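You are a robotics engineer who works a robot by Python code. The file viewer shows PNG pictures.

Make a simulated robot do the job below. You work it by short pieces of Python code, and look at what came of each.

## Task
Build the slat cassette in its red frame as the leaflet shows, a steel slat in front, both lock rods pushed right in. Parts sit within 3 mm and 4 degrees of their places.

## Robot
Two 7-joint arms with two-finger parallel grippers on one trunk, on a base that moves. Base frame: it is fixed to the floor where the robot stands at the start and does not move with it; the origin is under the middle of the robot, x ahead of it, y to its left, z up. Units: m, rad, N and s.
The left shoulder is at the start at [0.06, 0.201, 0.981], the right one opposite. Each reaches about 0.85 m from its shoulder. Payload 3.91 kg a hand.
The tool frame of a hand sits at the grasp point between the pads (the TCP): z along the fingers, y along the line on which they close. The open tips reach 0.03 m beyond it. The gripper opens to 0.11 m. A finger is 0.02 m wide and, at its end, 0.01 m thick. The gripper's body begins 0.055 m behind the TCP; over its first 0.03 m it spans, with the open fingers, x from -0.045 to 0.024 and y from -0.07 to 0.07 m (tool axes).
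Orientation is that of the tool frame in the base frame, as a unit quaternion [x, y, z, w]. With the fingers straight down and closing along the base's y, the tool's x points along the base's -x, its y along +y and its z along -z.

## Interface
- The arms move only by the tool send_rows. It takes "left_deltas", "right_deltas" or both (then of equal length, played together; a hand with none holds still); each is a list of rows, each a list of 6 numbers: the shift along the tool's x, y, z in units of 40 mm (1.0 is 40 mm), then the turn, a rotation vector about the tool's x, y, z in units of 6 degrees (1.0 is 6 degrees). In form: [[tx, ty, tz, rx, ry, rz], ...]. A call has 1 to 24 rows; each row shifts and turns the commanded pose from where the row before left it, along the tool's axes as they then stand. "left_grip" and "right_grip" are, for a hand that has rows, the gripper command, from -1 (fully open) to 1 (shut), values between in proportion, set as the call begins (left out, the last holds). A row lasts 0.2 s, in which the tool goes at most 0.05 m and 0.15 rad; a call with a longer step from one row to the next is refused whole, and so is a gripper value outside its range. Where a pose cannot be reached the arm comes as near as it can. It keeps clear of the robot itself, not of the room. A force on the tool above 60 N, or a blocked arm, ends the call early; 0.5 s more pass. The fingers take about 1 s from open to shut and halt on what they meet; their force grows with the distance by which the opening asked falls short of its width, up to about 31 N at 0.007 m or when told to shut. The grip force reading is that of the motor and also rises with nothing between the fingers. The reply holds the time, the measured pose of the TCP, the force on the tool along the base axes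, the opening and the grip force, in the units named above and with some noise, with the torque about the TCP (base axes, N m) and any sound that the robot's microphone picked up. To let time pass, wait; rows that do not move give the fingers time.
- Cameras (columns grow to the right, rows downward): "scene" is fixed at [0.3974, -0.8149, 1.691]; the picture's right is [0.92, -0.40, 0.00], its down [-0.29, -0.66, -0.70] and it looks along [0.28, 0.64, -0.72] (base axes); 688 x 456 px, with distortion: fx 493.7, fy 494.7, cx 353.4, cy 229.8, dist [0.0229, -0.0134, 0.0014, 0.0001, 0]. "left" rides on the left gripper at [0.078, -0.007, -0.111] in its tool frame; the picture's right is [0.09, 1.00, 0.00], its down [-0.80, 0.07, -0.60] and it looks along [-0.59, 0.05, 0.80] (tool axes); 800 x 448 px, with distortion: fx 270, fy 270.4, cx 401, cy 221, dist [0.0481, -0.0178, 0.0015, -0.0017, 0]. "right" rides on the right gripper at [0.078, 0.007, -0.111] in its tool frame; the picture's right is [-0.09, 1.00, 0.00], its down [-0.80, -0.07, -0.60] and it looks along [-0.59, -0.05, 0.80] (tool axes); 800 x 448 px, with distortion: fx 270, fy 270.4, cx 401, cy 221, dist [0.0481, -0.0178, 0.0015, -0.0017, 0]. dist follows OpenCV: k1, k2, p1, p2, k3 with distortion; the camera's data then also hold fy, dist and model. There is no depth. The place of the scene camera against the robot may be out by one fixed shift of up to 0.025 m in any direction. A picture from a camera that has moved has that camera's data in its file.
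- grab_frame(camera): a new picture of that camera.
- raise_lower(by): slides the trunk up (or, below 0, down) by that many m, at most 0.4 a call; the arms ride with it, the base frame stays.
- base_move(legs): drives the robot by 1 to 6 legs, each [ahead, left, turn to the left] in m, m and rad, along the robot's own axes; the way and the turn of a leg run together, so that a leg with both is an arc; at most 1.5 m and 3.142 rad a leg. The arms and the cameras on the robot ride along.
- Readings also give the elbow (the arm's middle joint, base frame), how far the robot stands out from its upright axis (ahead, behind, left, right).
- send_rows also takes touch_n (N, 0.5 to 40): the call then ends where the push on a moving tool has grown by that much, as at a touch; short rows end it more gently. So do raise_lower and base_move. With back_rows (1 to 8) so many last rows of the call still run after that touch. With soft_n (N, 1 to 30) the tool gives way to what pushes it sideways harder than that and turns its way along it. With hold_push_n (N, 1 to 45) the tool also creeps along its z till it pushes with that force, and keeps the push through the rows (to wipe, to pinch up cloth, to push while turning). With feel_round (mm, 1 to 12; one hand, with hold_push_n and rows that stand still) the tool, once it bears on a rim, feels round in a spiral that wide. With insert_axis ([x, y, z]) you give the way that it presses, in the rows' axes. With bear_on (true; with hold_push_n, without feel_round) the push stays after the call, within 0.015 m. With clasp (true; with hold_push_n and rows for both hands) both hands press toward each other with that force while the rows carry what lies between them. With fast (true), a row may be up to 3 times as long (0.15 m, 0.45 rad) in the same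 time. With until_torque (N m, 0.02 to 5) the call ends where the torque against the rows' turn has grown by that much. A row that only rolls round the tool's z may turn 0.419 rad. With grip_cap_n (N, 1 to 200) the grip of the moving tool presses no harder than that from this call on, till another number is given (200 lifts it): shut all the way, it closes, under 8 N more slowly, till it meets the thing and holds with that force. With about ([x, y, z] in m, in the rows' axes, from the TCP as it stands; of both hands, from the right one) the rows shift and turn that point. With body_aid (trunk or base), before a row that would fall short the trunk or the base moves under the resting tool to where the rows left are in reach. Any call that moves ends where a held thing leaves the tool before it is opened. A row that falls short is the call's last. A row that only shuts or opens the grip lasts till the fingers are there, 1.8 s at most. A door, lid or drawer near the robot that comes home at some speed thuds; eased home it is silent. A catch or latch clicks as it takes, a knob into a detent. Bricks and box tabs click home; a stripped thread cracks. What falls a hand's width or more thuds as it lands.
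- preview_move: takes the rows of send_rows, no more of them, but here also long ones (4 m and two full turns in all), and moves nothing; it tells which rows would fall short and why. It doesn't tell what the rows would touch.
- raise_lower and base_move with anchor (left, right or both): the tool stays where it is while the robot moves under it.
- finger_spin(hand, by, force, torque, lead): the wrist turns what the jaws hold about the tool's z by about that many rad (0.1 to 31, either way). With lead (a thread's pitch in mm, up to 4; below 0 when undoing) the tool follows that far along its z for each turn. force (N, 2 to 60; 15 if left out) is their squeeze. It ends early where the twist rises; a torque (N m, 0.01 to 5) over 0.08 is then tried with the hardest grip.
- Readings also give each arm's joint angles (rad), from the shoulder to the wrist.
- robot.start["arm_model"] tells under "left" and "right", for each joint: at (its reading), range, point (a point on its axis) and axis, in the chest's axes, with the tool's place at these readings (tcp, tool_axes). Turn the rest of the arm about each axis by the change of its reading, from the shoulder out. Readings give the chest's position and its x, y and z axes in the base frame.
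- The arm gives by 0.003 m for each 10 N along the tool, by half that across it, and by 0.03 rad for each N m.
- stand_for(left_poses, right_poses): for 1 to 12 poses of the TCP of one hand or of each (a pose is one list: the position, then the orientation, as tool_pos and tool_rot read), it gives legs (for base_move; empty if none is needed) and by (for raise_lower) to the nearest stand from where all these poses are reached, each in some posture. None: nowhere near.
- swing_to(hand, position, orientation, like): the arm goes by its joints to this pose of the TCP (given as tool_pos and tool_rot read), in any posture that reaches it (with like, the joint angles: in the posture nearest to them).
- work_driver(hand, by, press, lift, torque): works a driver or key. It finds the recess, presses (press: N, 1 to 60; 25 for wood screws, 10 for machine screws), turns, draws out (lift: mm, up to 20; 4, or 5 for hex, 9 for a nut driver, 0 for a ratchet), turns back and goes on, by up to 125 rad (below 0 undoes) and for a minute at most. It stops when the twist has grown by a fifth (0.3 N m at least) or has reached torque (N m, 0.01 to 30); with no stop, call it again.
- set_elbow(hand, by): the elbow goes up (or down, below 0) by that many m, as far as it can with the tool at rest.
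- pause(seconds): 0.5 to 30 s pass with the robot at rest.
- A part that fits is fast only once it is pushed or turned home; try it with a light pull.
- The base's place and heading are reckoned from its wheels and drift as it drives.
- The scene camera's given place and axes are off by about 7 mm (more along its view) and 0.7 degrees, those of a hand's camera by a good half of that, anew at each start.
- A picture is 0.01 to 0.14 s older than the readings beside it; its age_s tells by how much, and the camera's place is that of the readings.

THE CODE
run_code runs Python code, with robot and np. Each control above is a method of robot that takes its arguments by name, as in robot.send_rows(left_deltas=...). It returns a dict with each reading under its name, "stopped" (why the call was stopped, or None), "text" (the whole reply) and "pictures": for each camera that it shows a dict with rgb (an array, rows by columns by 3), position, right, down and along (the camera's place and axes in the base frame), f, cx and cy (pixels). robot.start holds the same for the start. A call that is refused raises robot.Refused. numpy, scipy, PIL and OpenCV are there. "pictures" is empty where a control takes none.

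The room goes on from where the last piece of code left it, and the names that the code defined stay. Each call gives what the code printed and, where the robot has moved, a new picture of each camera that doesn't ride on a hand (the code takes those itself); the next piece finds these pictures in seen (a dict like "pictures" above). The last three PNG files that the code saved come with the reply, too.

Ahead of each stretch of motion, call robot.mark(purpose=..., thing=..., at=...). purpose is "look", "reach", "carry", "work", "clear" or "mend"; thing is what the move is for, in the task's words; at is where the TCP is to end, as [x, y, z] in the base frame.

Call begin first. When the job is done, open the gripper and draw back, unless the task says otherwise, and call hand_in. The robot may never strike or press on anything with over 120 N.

Request:
begin()

```text
The code runs in /workdir/runs/start0.
clock: 0.0
left_tool_pos: [0.3665, 0.09, 1.1899]
left_tool_rot: [0.0, 1.0, 0.0, -0.001]
left_ft_force: [-0.2, 0.1, -0.3]
left_wrist_torque: [-0.04, 0.0, 0.02]
left_gripper_width: 0.1101
left_grip_force: 0.2
left_joint angles: [-0.73, 0.241, -0.066, 1.258, -0.269, 1.854, 0.614]
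left_elbow: [0.1203, 0.2636, 1.3104]
right_tool_pos: [0.3529, -0.3152, 1.1717]
right_tool_rot: [0.0, 1.0, 0.001, 0.0]
right_ft_force: [-0.3, 0.7, 0.8]
right_wrist_torque: [0.03, 0.01, 0.0]
right_gripper_width: 0.1098
right_grip_force: 0.1
right_joint angles: [0.288, -0.03, 0.372, 1.358, -0.349, 1.826, -0.002]
right_elbow: [0.0495, -0.3147, 1.3004]
trunk travel left (down, up): [-0.425, 0.165]
robot x, y, heading: [-0.0017, 0.0007, 0.0]
stands out: [0.419, 0.287, 0.341, 0.386]
chest position: [0.0018, -0.0005, 0.9808]
chest axes: [[1.0, 0.0, -0.0011], [0.0, 1.0, 0.0005], [0.0011, -0.0005, 1.0]]
at 0 s; pictures: scene
```

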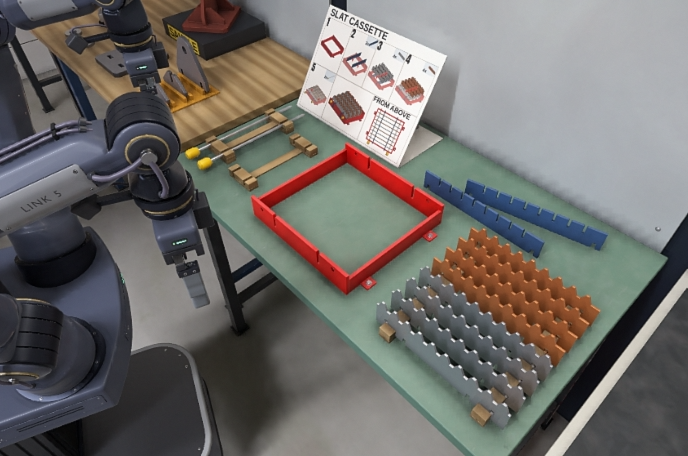

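```python
import cv2, json
from PIL import Image
print({k:(v if k not in('pictures','text') else '...') for k,v in robot.start.items()})
P={}
for c in ['scene','left','right']:
    r=robot.grab_frame(c)
    print(r.keys())
    p=r['pictures'][c]
    P[c]=p
    print({k:v for k,v in p.items() if k!='rgb'})
im=Image.fromarray(P['scene']['rgb']).crop((280,0,470,180)).resize((1330,1260),Image.LANCZOS); im.save('a.png')
Image.fromarray(P['left']['rgb']).save('l.png');Image.fromarray(P['right']['rgb']).save('r.png')
```

```text
{'stopped': None, 'text': '...', 'clock': 0.0, 'left_tool_pos': [0.3665, 0.09, 1.1899], 'left_tool_rot': [0.0, 1.0, 0.0, -0.001], 'left_ft_force': [-0.2, 0.1, -0.3], 'left_wrist_torque': [-0.04, 0.0, 0.02], 'left_gripper_width': 0.1101, 'left_grip_force': 0.2, 'left_joint angles': [-0.73, 0.241, -0.066, 1.258, -0.269, 1.854, 0.614], 'left_elbow': [0.1203, 0.2636, 1.3104], 'right_tool_pos': [0.3529, -0.3152, 1.1717], 'right_tool_rot': [0.0, 1.0, 0.001, 0.0], 'right_ft_force': [-0.3, 0.7, 0.8], 'right_wrist_torque': [0.03, 0.01, 0.0], 'right_gripper_width': 0.1098, 'right_grip_force': 0.1, 'right_joint angles': [0.288, -0.03, 0.372, 1.358, -0.349, 1.826, -0.002], 'right_elbow': [0.0495, -0.3147, 1.3004], 'trunk travel left (down, up)': [-0.425, 0.165], 'robot x, y, heading': [-0.0017, 0.0007, 0.0], 'stands out': [0.419, 0.287, 0.341, 0.386], 'chest position': [0.0018, -0.0005, 0.9808], 'chest axes': [[1.0, 0.0, -0.0011], [0.0, 1.0, 0.0005], [0.0011, -0.0005, 1.0]], 'pictures': '...', 'arm_model': {'left': {'at': [-0.72867, 0.24068, -0.06667, 1.25786, -0.26878, 1.85337, 0.61418], 'range': [[-2.25147, 2.25147], [-1.46608, 2.05949], [-2.56563, 2.56563], [0.03491, 2.6529], [-2.86234, 2.86234], [-2.00713, 2.00713], [-3.00197, 3.00197]], 'point': [[0.0591, 0.1466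, -0.151], [0.0589, 0.2019, 0.0002], [0.0768, 0.2205, 0.0982], [0.1186, 0.2641, 0.327], [0.197, 0.2089, 0.355], [0.3634, 0.0915, 0.4145], [0.3635, 0.0915, 0.3445]], 'axis': [[-0.0011, 0.3433, 0.9392], [0.6662, 0.7007, -0.2554], [-0.1768, -0.1843, -0.9669], [0.6165, 0.745, -0.2547], [-0.7845, 0.5532, -0.2804], [0.5763, 0.8173, 0.0003], [-0.0014, 0.0007, 1.0]], 'slides': [False, False, False, False, False, False, False], 'tcp': [0.3637, 0.0914, 0.2095], 'tool_axes': [[-1.0, 0.0, -0.0014], [0.0, 1.0, -0.0007], [0.0014, -0.0007, -1.0]]}, 'right': {'at': [0.28798, -0.02985, 0.37193, 1.35839, -0.34907, 1.82561, -0.00192], 'range': [[-2.25147, 2.25147], [-1.46608, 2.05949], [-2.56563, 2.56563], [0.03491, 2.6529], [-2.86234, 2.86234], [-2.00713, 2.00713], [-3.00197, 3.00197]], 'point': [[0.0591, -0.1458, -0.1508], [0.0589, -0.201, 0.0004], [0.0559, -0.2349, 0.0959], [0.0489, -0.314, 0.3188], [0.1454, -0.3142, 0.3441], [0.3507, -0.3148, 0.3978], [0.3508, -0.3148, 0.3278]], 'axis': [[0.0011, 0.3425, -0.9395], [0.2837, 0.9008, 0.3287], [-0.0296, -0.3344, 0.942], [-0.0841, 0.9399, 0.331], [0.9674, -0.0027, 0.2533], [0.0027, 1.0, 0.0001], [0.0013, 0.0001, -1.0]], 'slides': [False, False, False, False, False, False, False], 'tcp': [0.3509, -0.3148, 0.1928], 'tool_axes': [[-1.0, 0.0008, -0.0013], [0.0008, 1.0, 0.0001], [0.0013, 0.0001, -1.0]]}}}
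Traceback (most recent call last):
  File "code1", line 7, in <module>
    r=robot.grab_frame(c)
TypeError: Robot.__getattr__.<locals>.call() takes 0 positional arguments but 1 was given
at 0 s; pictures: none, as the robot has not moved
```

```python
P={}
for c in ['scene','left','right']:
    r=robot.grab_frame(camera=c)
    print(r.keys())
    p=r['pictures'][c]
    P[c]=p
    print({k:v for k,v in p.items() if k!='rgb'})
im=Image.fromarray(P['scene']['rgb']).crop((280,0,470,180)).resize((1330,1260),Image.LANCZOS); im.save('a.png')
Image.fromarray(P['left']['rgb']).save('l.png');Image.fromarray(P['right']['rgb']).save('r.png')
```

```text
dict_keys(['stopped', 'text', 'taken', 'pictures'])
{'position': array([ 0.3974, -0.8149,  1.691 ]), 'right': array([ 0.918 , -0.3967,  0.    ]), 'down': array([-0.2851, -0.6597, -0.6954]), 'along': array([ 0.2759,  0.6383, -0.7186]), 'f': 493.7, 'cx': 353.4, 'cy': 229.8, 'fy': 494.7, 'dist': array([ 0.0229, -0.0134,  0.0014,  0.0001,  0.    ]), 'model': 'radial', 'age_s': 0.022}
dict_keys(['stopped', 'text', 'taken', 'pictures'])
{'position': array([0.2885, 0.0838, 1.3006]), 'right': array([-0.0877,  0.9961,  0.0012]), 'down': array([0.8017, 0.0699, 0.5937]), 'along': array([ 0.5913,  0.0531, -0.8047]), 'f': 270.0, 'cx': 401.0, 'cy': 221.0, 'fy': 270.4, 'dist': array([ 0.0481, -0.0178,  0.0015, -0.0017,  0.    ]), 'model': 'radial', 'age_s': 0.022}
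dict_keys(['stopped', 'text', 'taken', 'pictures'])
{'position': array([ 0.2758, -0.3085,  1.2836]), 'right': array([ 8.790e-02,  9.962e-01, -2.000e-04]), 'down': array([ 0.8017, -0.0705,  0.5935]), 'along': array([ 0.5912, -0.0523, -0.8049]), 'f': 270.0, 'cx': 401.0, 'cy': 221.0, 'fy': 270.4, 'dist': array([ 0.0481, -0.0178,  0.0015, -0.0017,  0.    ]), 'model': 'radial', 'age_s': 0.029}
at 0 s; pictures: a.png, l.png, r.png
```

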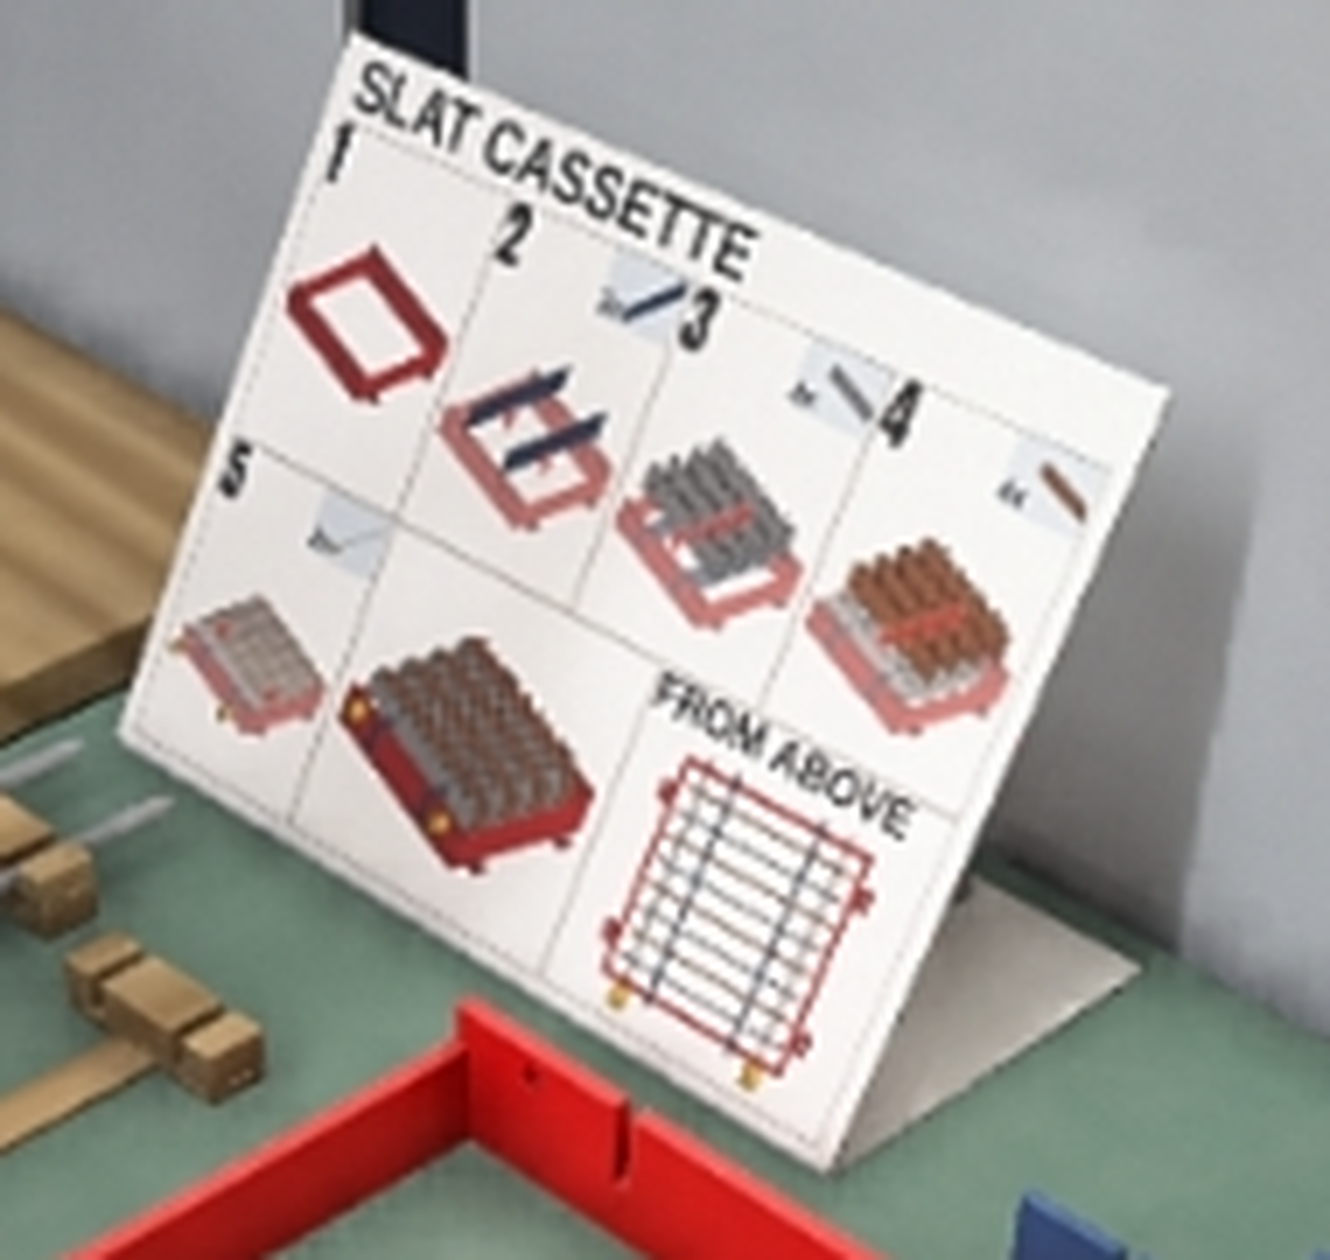

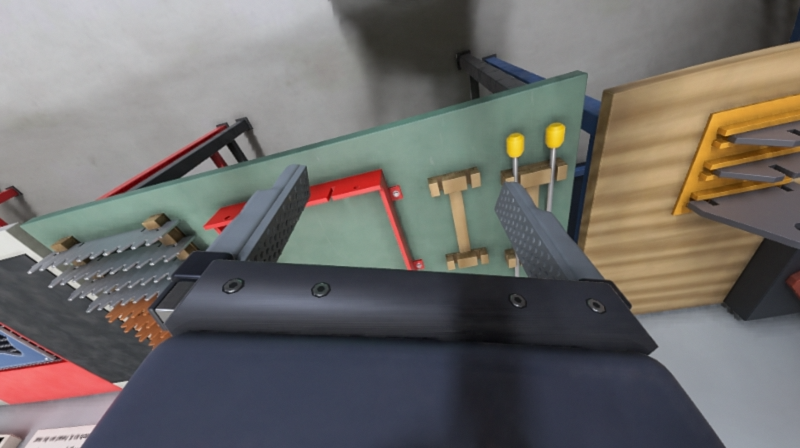

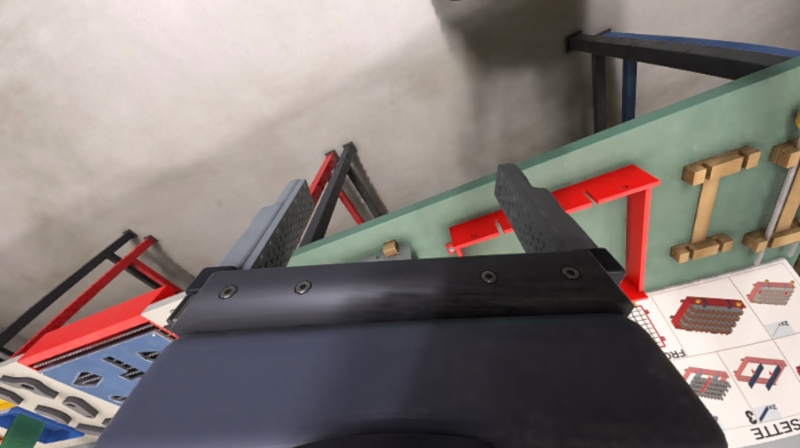

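```python
def crop(p,box,s,name,grid=True):
    im=p['rgb'] if isinstance(p,dict) else p
    x0,y0,x1,y1=box
    c=cv2.resize(np.ascontiguousarray(im[y0:y1,x0:x1]),None,fx=s,fy=s,interpolation=cv2.INTER_CUBIC)
    if grid:
        st=10 if s>=5 else 20 if s>=2.5 else 50
        for x in range((x0+st-1)//st*st,x1,st):
            X=int((x-x0+.5)*s); cv2.line(c,(X,0),(X,8),(255,255,0),1); cv2.putText(c,str(x),(X-12,20),0,0.38,(255,255,0),1)
        for y in range((y0+st-1)//st*st,y1,st):
            Y=int((y-y0+.5)*s); cv2.line(c,(0,Y),(8,Y),(255,255,0),1); cv2.putText(c,str(y),(10,Y+4),0,0.38,(255,255,0),1)
    Image.fromarray(c).save(name)
# average several frames
def avg(cam,n=8):
    ps=[robot.grab_frame(camera=cam)['pictures'][cam] for i in range(n)]
    p=dict(ps[-1]); p['rgb']=np.round(np.mean([q['rgb'].astype(float) for q in ps],0)).astype(np.uint8)
    for k in ('position','right','down','along'):
        p[k]=np.mean([q[k] for q in ps],0)
    return p
S0=avg('scene',10)
crop(S0,(240,130,460,310),6,'a.png')
crop(S0,(365,210,615,440),5,'b.png')
crop(S0,(410,155,620,270),6,'c.png')
```

```text
at 0 s; pictures: a.png, b.png, c.png
```

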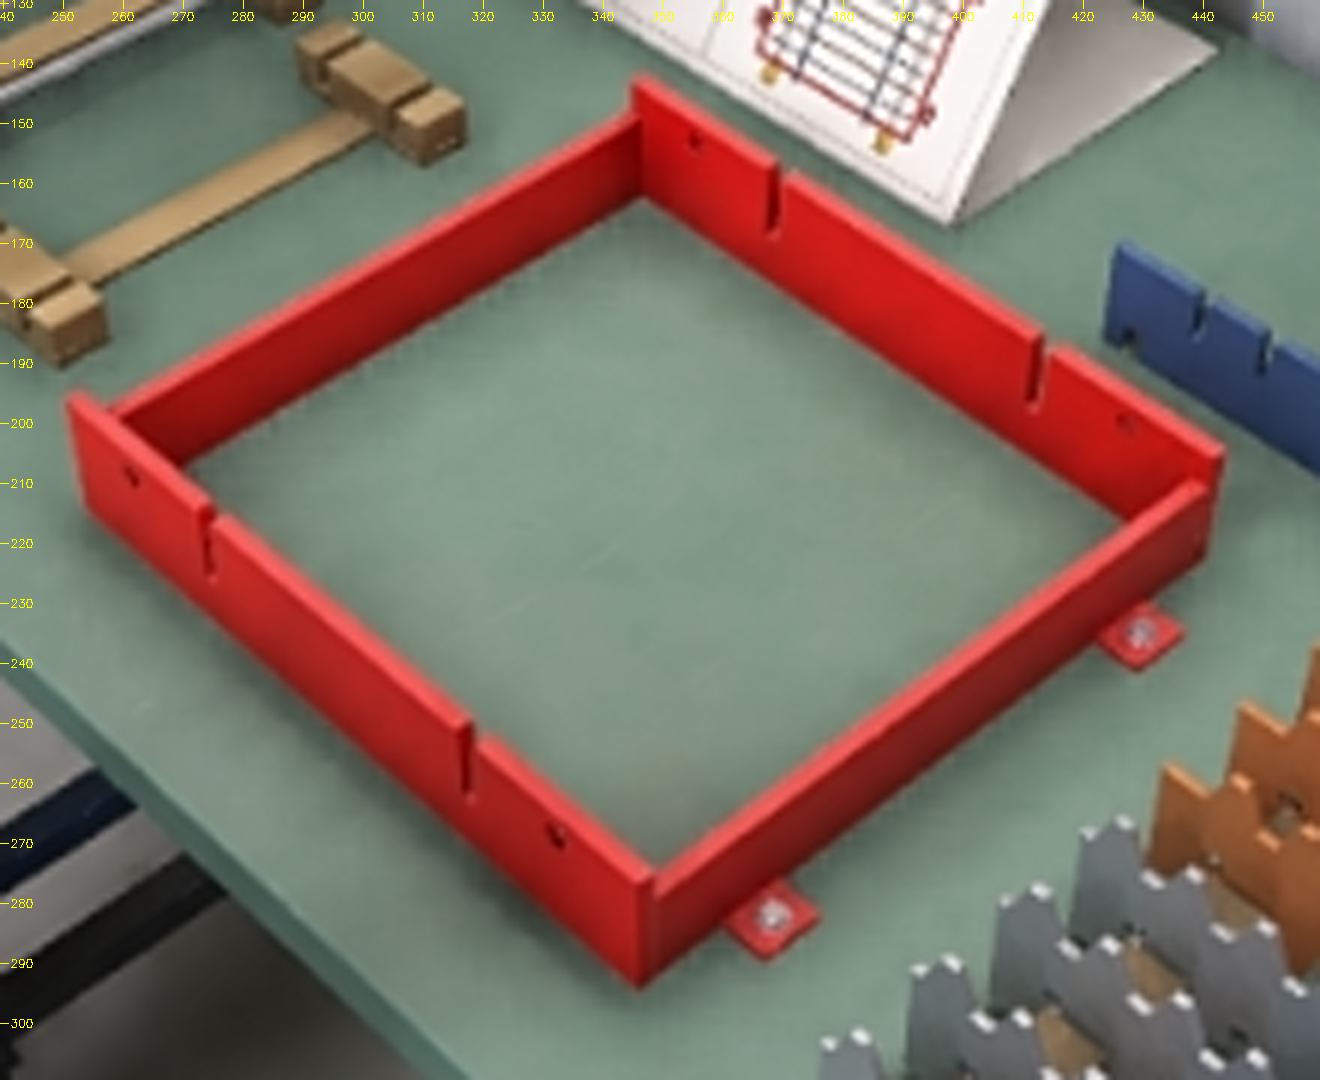

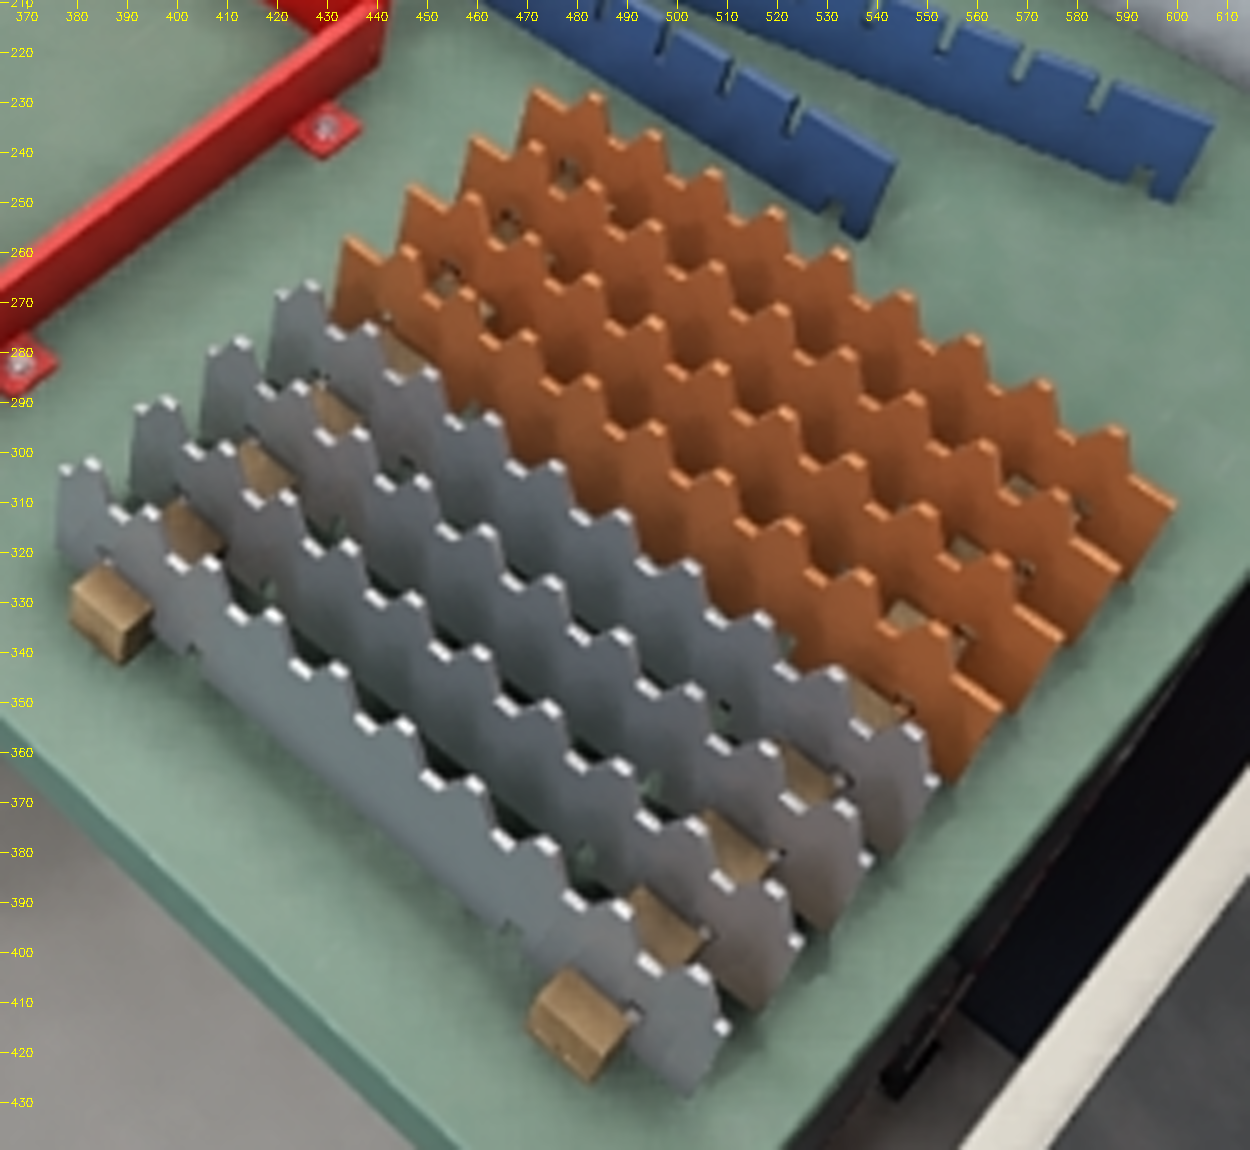

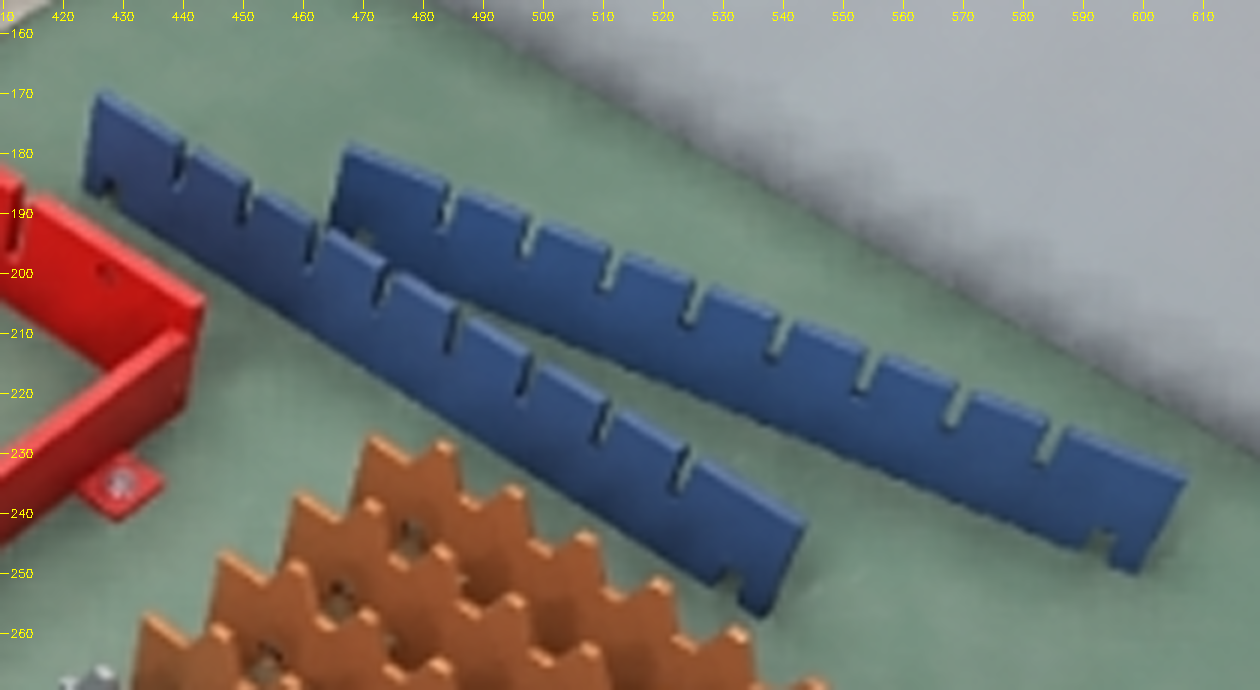

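```python
crop(S0,(175,100,330,200),8,'a.png')
# leaflet rectification
src=np.float32([[330,4.5],[446.8,55.5],[398.5,167.5],[296.5,105.5]])
H=cv2.getPerspectiveTransform(src,np.float32([[0,0],[1400,0],[1400,1100],[0,1100]]))
w=cv2.warpPerspective(S0['rgb'],H,(1400,1100),flags=cv2.INTER_LANCZOS4)
Image.fromarray(w).save('b.png')
R0=avg('right',8); L0=avg('left',8)
c=R0['rgb'][250:448,610:800][::-1,::-1]
Image.fromarray(c).resize((1140,1188),Image.LANCZOS).save('c.png')
```

```text
at 0 s; pictures: a.png, b.png, c.png
```

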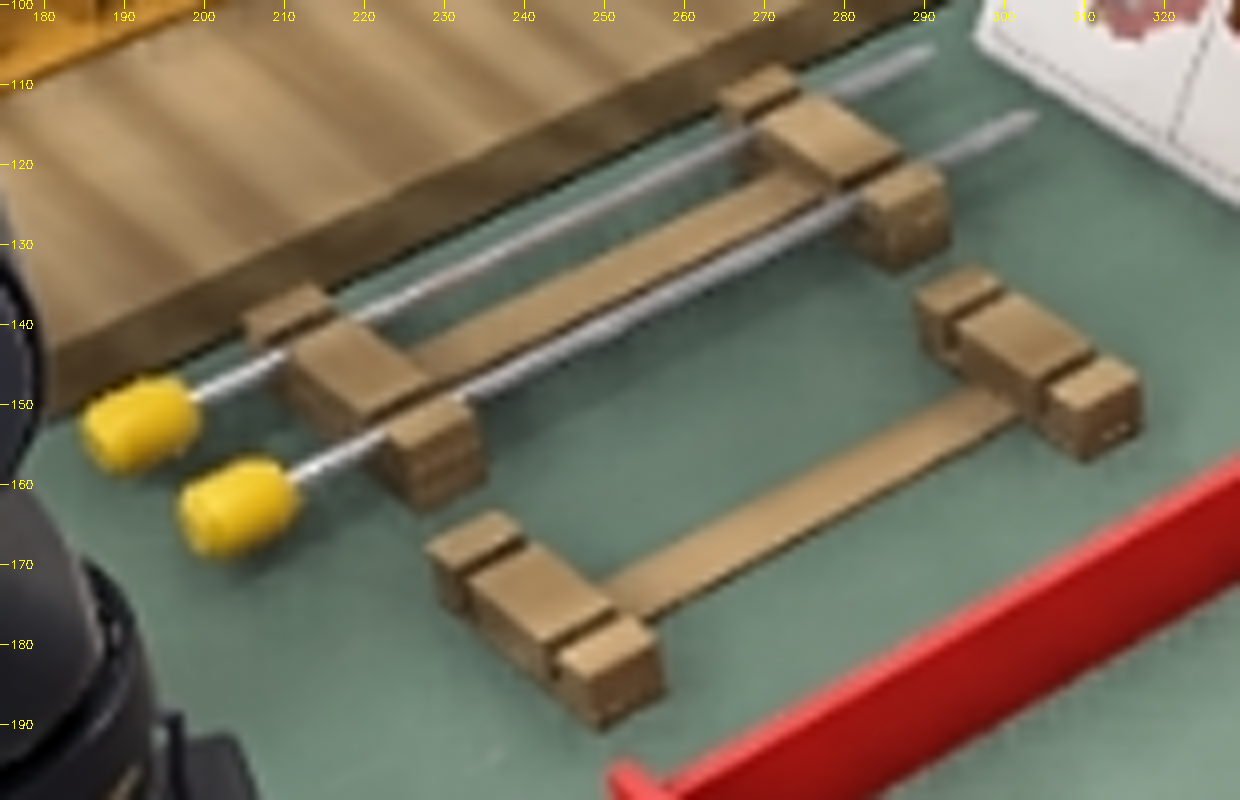

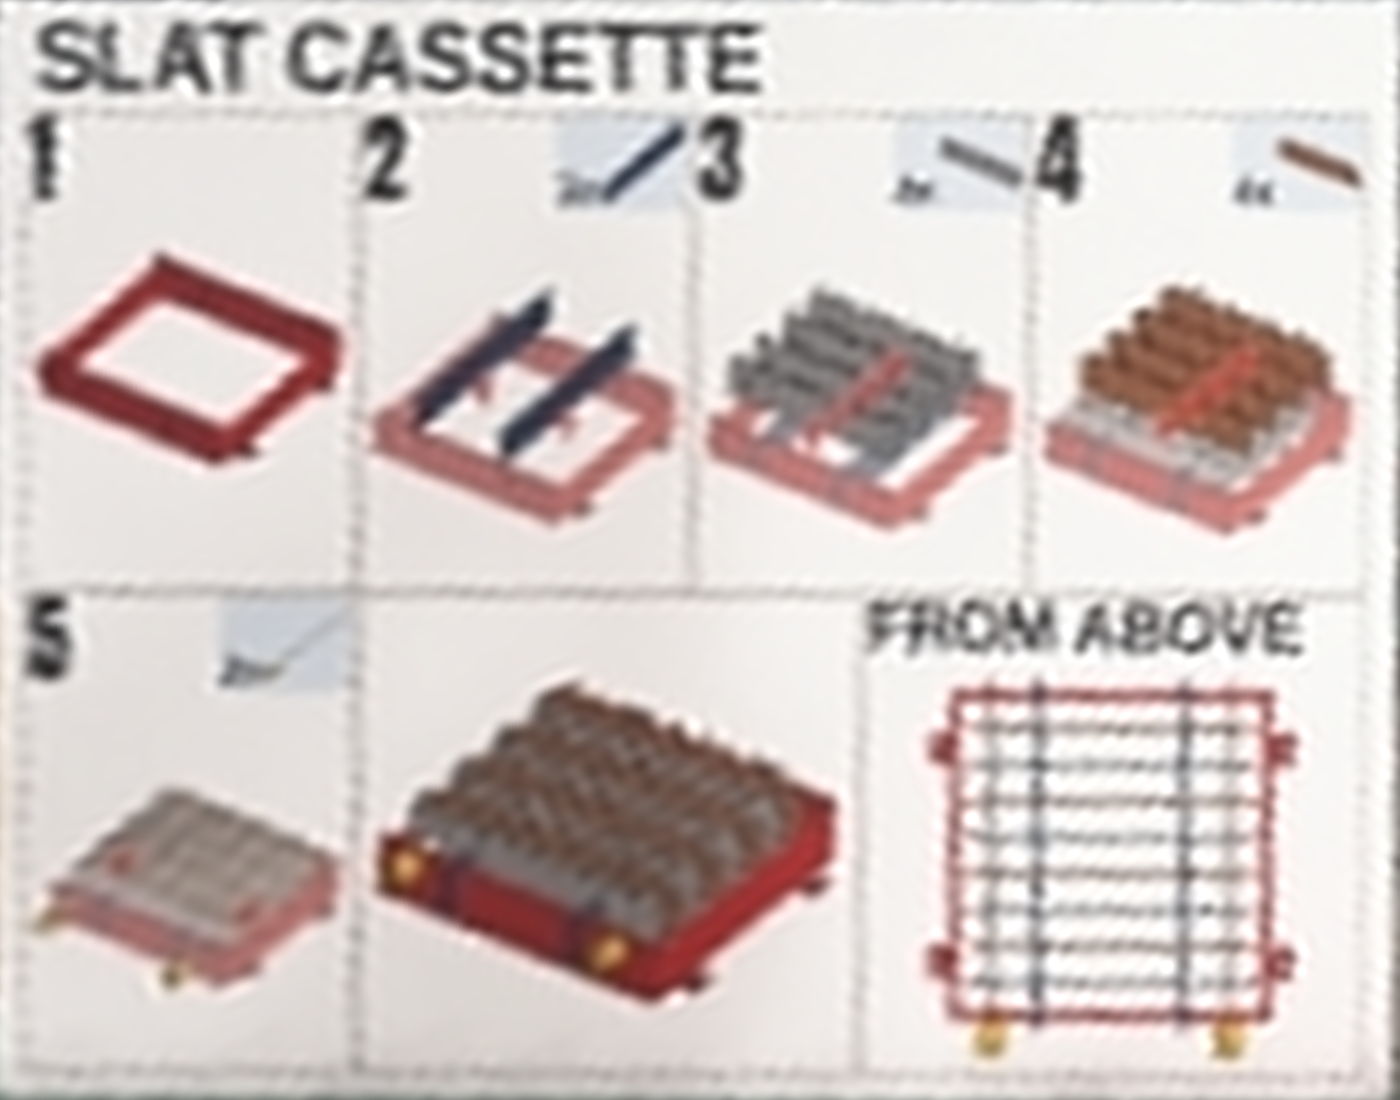

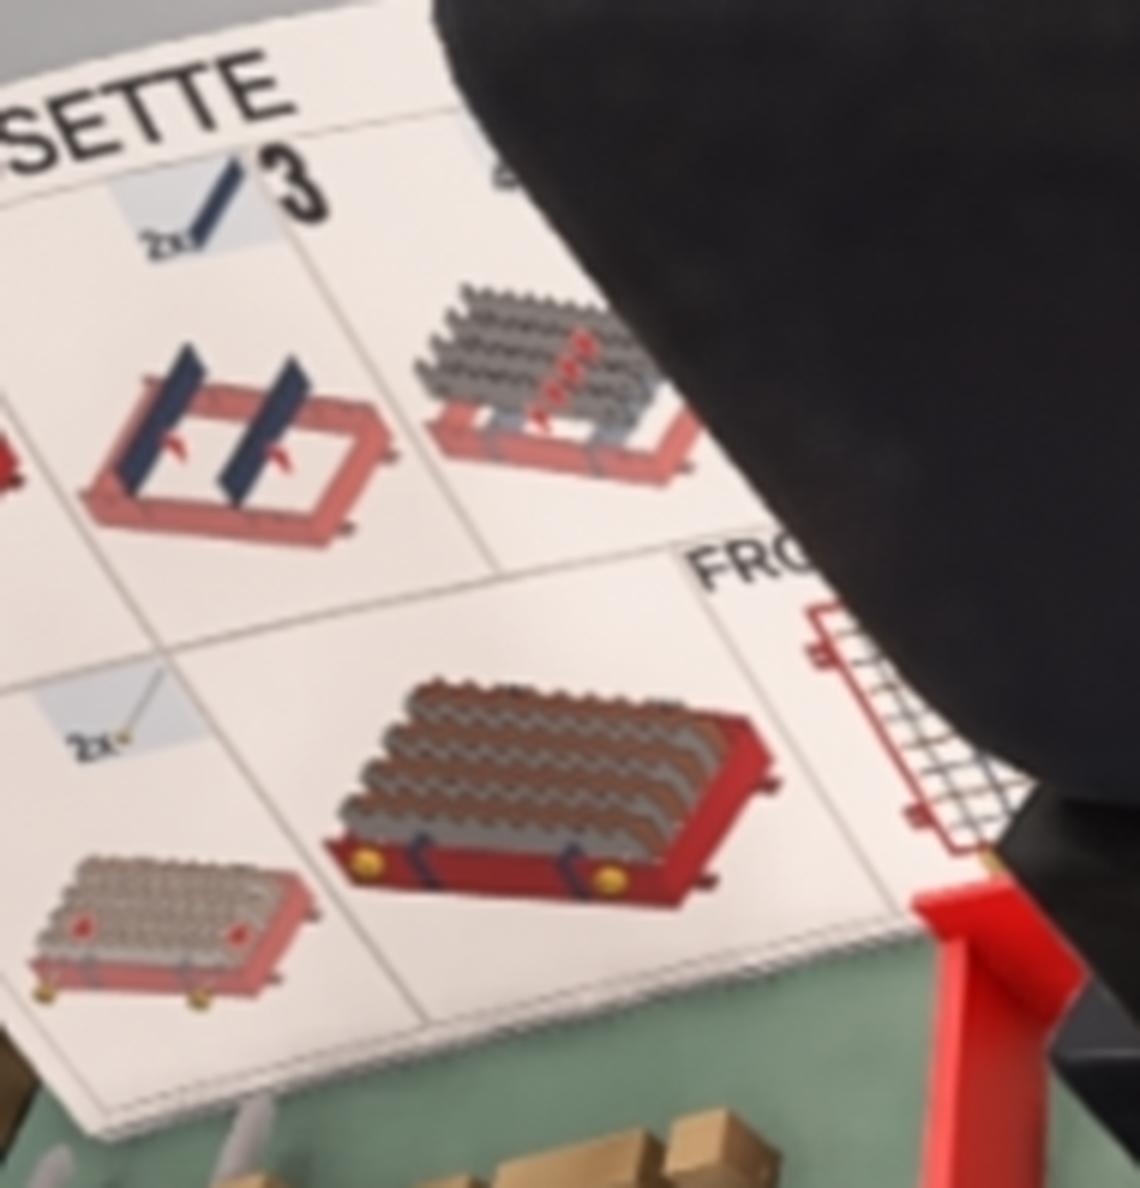

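```python
from scipy.spatial.transform import Rotation as Rot
from scipy.optimize import least_squares
def Kd(p): return np.array([[p['f'],0,p['cx']],[0,p['fy'],p['cy']],[0,0,1.]]),np.array(p['dist'],float)
def Rc(p):
    M=np.array([p['right'],p['down'],p['along']]).T
    U,_,V=np.linalg.svd(M); return U@V
def ray(p,uv):
    K,d=Kd(p); n=cv2.undistortPoints(np.array(uv,float).reshape(-1,1,2),K,d).reshape(-1,2)
    v=np.c_[n,np.ones(len(n))]@Rc(p).T
    return v/np.linalg.norm(v,axis=1)[:,None]
def proj(p,X):
    K,d=Kd(p); Xc=(np.array(X,float).reshape(-1,3)-p['position'])@Rc(p)
    x=Xc[:,0]/Xc[:,2]; y=Xc[:,1]/Xc[:,2]; r2=x*x+y*y
    k=1+d[0]*r2+d[1]*r2*r2
    xd=x*k+2*d[2]*x*y+d[3]*(r2+2*x*x); yd=y*k+d[2]*(r2+2*y*y)+2*d[3]*x*y
    return np.c_[K[0,0]*xd+K[0,2],K[1,1]*yd+K[1,2]]
def onz(p,uv,z):
    v=ray(p,uv); t=(z-p['position'][2])/v[:,2]; return p['position']+v*t[:,None]
def tri(obs):
    A=np.zeros((3,3));b=np.zeros(3)
    for p,uv in obs:
        v=ray(p,uv)[0]; M=np.eye(3)-np.outer(v,v); A+=M;b+=M@p['position']
    X=np.linalg.solve(A,b); return X,[np.round(proj(p,X)[0]-uv,1) for p,uv in obs]
np.set_printoptions(precision=4,suppress=True,linewidth=150)
crop(L0,(300,110,590,280),4.5,'a.png')
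crop(R0,(430,130,800,320),3.6,'b.png')
crop(L0,(10,190,260,360),5,'c.png')
```

```text
at 0 s; pictures: a.png, b.png, c.png
```

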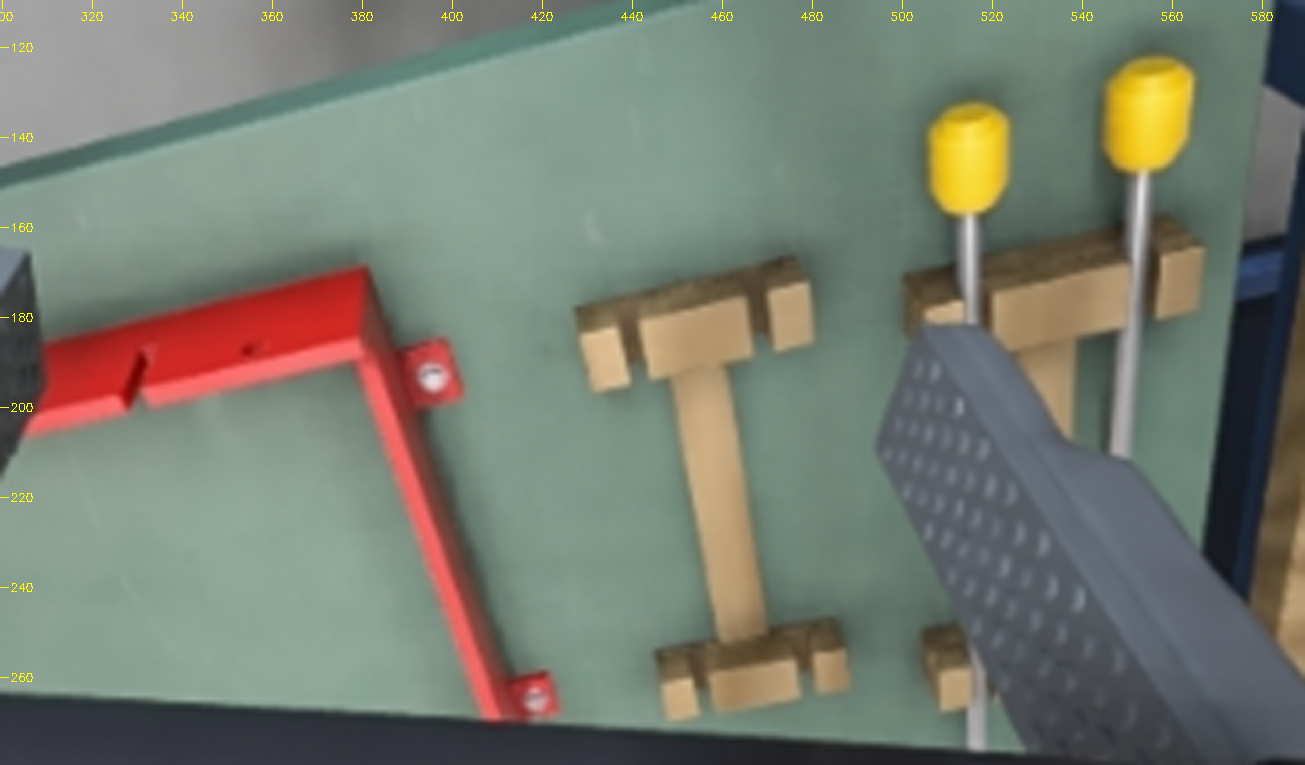

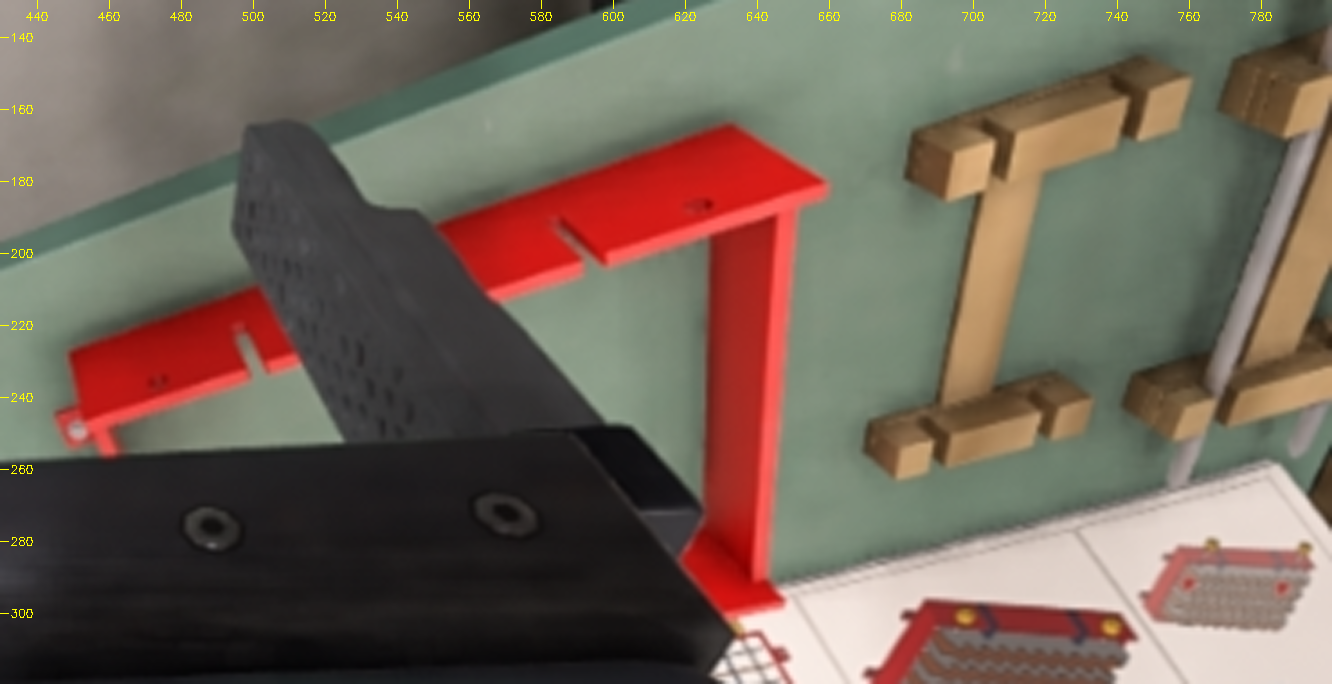

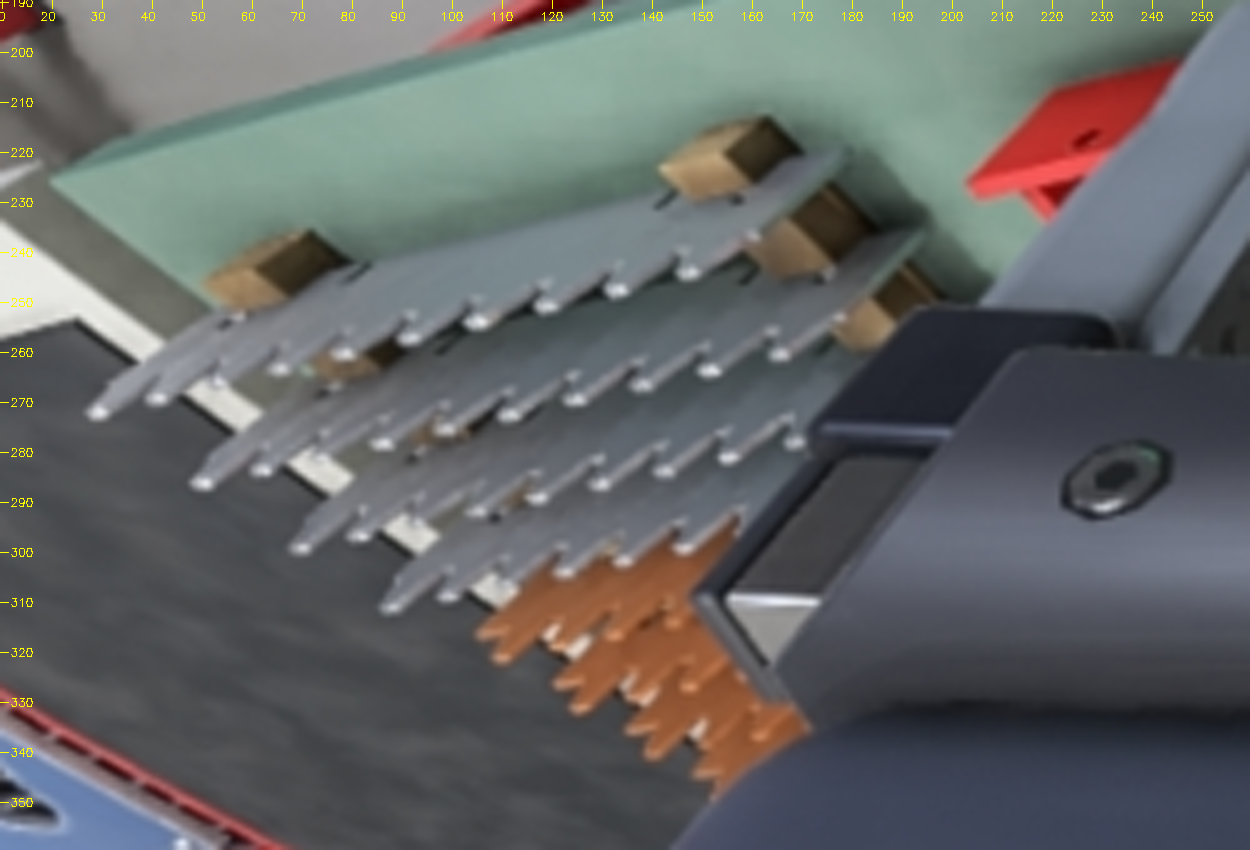

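```python
pts={'FLb':[(L0,(381.3,168.7)),(R0,(633,164.3)),(S0,(253.8,214.2))],
'FLt':[(L0,(384.7,186)),(R0,(659.7,181)),(S0,(250.7,195.5))],
'FRb':[(L0,(220.7,207.5)),(R0,(449.2,227.7)),(S0,(346,294.5))],
'FRt':[(L0,(203,226)),(R0,(452.7,245)),(S0,(346,276.2))],
'hL':[(L0,(355.5,187)),(R0,(623.7,186.6)),(S0,(261.3,208.6))],
'hR':[(L0,(227,217.3)),(R0,(473.6,235.6)),(S0,(332,268.6))],
}
for k,o in pts.items():
    print(k,tri(o),' LR only',tri(o[:2]))
```

```text
FLb (array([0.5114, 0.0691, 0.8502]), [array([0.7, 3.1]), array([1.7, 0.9]), array([-1.7,  2.8])])  LR only (array([0.5088, 0.0674, 0.8474]), [array([-0.1,  1. ]), array([ 0.2, -1.1])])
FLt (array([0.516 , 0.0776, 0.9024]), [array([0.5, 2.6]), array([3. , 0.9]), array([-1. ,  2.9])])  LR only (array([0.5152, 0.0764, 0.8977]), [array([-0.1,  0.8]), array([ 0.1, -0.8])])
FRb (array([ 0.6231, -0.2402,  0.8502]), [array([1.4, 2.6]), array([0.2, 1.4]), array([-2.6,  3. ])])  LR only (array([ 0.6175, -0.2409,  0.8511]), [array([-0.1,  0.5]), array([-0. , -0.5])])
FRt (array([ 0.6231, -0.2405,  0.9076]), [array([1.8, 2.1]), array([1. , 3.2]), array([-2.9,  4.2])])  LR only (array([ 0.618 , -0.2423,  0.9064]), [array([ 0.1, -0.7]), array([0. , 0.7])])
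hL (array([0.5252, 0.029 , 0.8983]), [array([1. , 2.9]), array([1.6, 1.7]), array([-1.9,  3.1])])  LR only (array([0.5221, 0.027 , 0.896 ]), [array([-0.1,  0.6]), array([ 0. , -0.6])])
hR (array([ 0.6089, -0.2015,  0.8975]), [array([1.4, 2.5]), array([0.7, 1.8]), array([-2.4,  3.3])])  LR only (array([ 0.6043, -0.2029,  0.8969]), [array([-0. ,  0.2]), array([-0. , -0.2])])
at 0 s; pictures: none, as the robot has not moved
```

```python
# rough scene correction: shift only
ref={k:tri(o[:2])[0] for k,o in pts.items()}
def f(s):
    q=dict(S0); q['position']=S0['position']+s
    return np.concatenate([proj(q,ref[k])[0]-np.array(pts[k][2][1]) for k in pts]+[s/0.02*0.7])
s=least_squares(f,np.zeros(3)); print(s.x,s.fun)
S1=dict(S0); S1['position']=S0['position']+s.x
th=np.radians(19.4); U=np.array([np.cos(th),np.sin(th),0]); V=np.array([-np.sin(th),np.cos(th),0]); O=np.array([0.563,-0.087,0.85])
def T(X): X=np.atleast_2d(X)-O; return np.c_[X@U,X@V,X[:,2]]
for n,uv,z in [('FRb',(346,294.5),0),('FLb',(253.8,214.2),0),('BRb',(440.5,222.5),0),('BLb in',(346.5,162),0),('bolt',(368.3,282.2),0.006),('bolt',(429.6,235.2),0.006),
 ('rib1 a',(423.5,186.5),0),('rib1 b',(536,257.7),0),('rib2 b',(599,250.2),0),('rib2 a',(464,196),0),
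 ('rack blk',(389,342.4),0),('rack blk',(483,426),0),('slat1 br',(502,429),0.005),('leaflet',(397.5,167.3),0),('leaflet',(296.5,105.5),0),('leaf back',(442.5,137.5),0),('table',(494,456),0),('table',(667,258),0),('table',(176,157),0),
 ('h1',(204,163),.03),('h2',(192,152.5),.03),('t1',(304,114),.03),('t2',(291,105.7),.03)]:
    X=onz(S1,uv,0.85+z)[0]; print(n,X,T(X)[0])
# top-down ortho
def ortho(p,z,u0,u1,v0,v1,res=0.001):
    uu=np.arange(u1,u0,-res); vv=np.arange(v1,v0,-res)
    A,B=np.meshgrid(uu,vv,indexing='ij')
    X=O+A[...,None]*U+B[...,None]*V+np.array([0,0,z])
    m=proj(p,X.reshape(-1,3)).reshape(A.shape+(2,)).astype(np.float32)
    return cv2.remap(p['rgb'],m[...,0],m[...,1],cv2.INTER_CUBIC)
Image.fromarray(ortho(S1,0,-0.3,0.7,-0.8,0.6)).save('a.png')
```

```text
[-0.0066  0.0082 -0.021 ] [-0.0915 -0.4052  1.5404 -0.4417 -0.5715 -0.357  -0.4096  1.4318 -0.2311 -0.4445 -0.0921  0.027  -0.2322  0.2866 -0.7347]
FRb [ 0.6186 -0.2414  0.85  ] [ 0.0011 -0.1641  0.    ]
FLb [0.5083 0.0632 0.85  ] [-0.0017  0.1599  0.    ]
BRb [ 0.9024 -0.1374  0.85  ] [ 0.3033 -0.1603  0.    ]
BLb in [0.7882 0.1593 0.85  ] [0.2942 0.1575 0.    ]
bolt [ 0.6717 -0.2349  0.856 ] [ 0.0534 -0.1756  0.006 ]
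bolt [ 0.8552 -0.1678  0.856 ] [ 0.2488 -0.1733  0.006 ]
rib1 a [ 0.9282 -0.0091  0.85  ] [ 0.3703 -0.0479  0.    ]
rib1 b [ 1.0384 -0.3141  0.85  ] [ 0.373  -0.3721  0.    ]
rib2 b [ 1.1797 -0.351   0.85  ] [ 0.494  -0.4538  0.    ]
rib2 a [ 1.0026 -0.0802  0.85  ] [ 0.4169 -0.1396  0.    ]
rack blk [ 0.6501 -0.3764  0.85  ] [-0.014  -0.3019  0.    ]
rack blk [ 0.7238 -0.5797  0.85  ] [-0.012  -0.5181  0.    ]
slat1 br [ 0.7477 -0.5975  0.855 ] [ 0.0046 -0.5429  0.005 ]
leaflet [0.9028 0.0854 0.85  ] [0.3778 0.0498 0.    ]
leaflet [0.7552 0.4741 0.85  ] [0.3676 0.4654 0.    ]
leaf back [1.0793 0.1537 0.85  ] [0.567  0.0556 0.    ]
table [ 0.7128 -0.6269  0.85  ] [-0.038 -0.559  0.   ]
table [ 1.2986 -0.4266  0.85  ] [ 0.581  -0.5646 -0.    ]
table [0.3759 0.3605 0.85  ] [-0.0279  0.4843  0.    ]
h1 [0.4376 0.2644 0.88  ] [-0.0015  0.3731  0.03  ]
h2 [0.4179 0.3207 0.88  ] [-0.0014  0.4328  0.03  ]
t1 [0.7472 0.3761 0.88  ] [0.3275 0.3757 0.03  ]
t2 [0.7267 0.4326 0.88  ] [0.327  0.4357 0.03  ]
at 0 s; pictures: a.png
```

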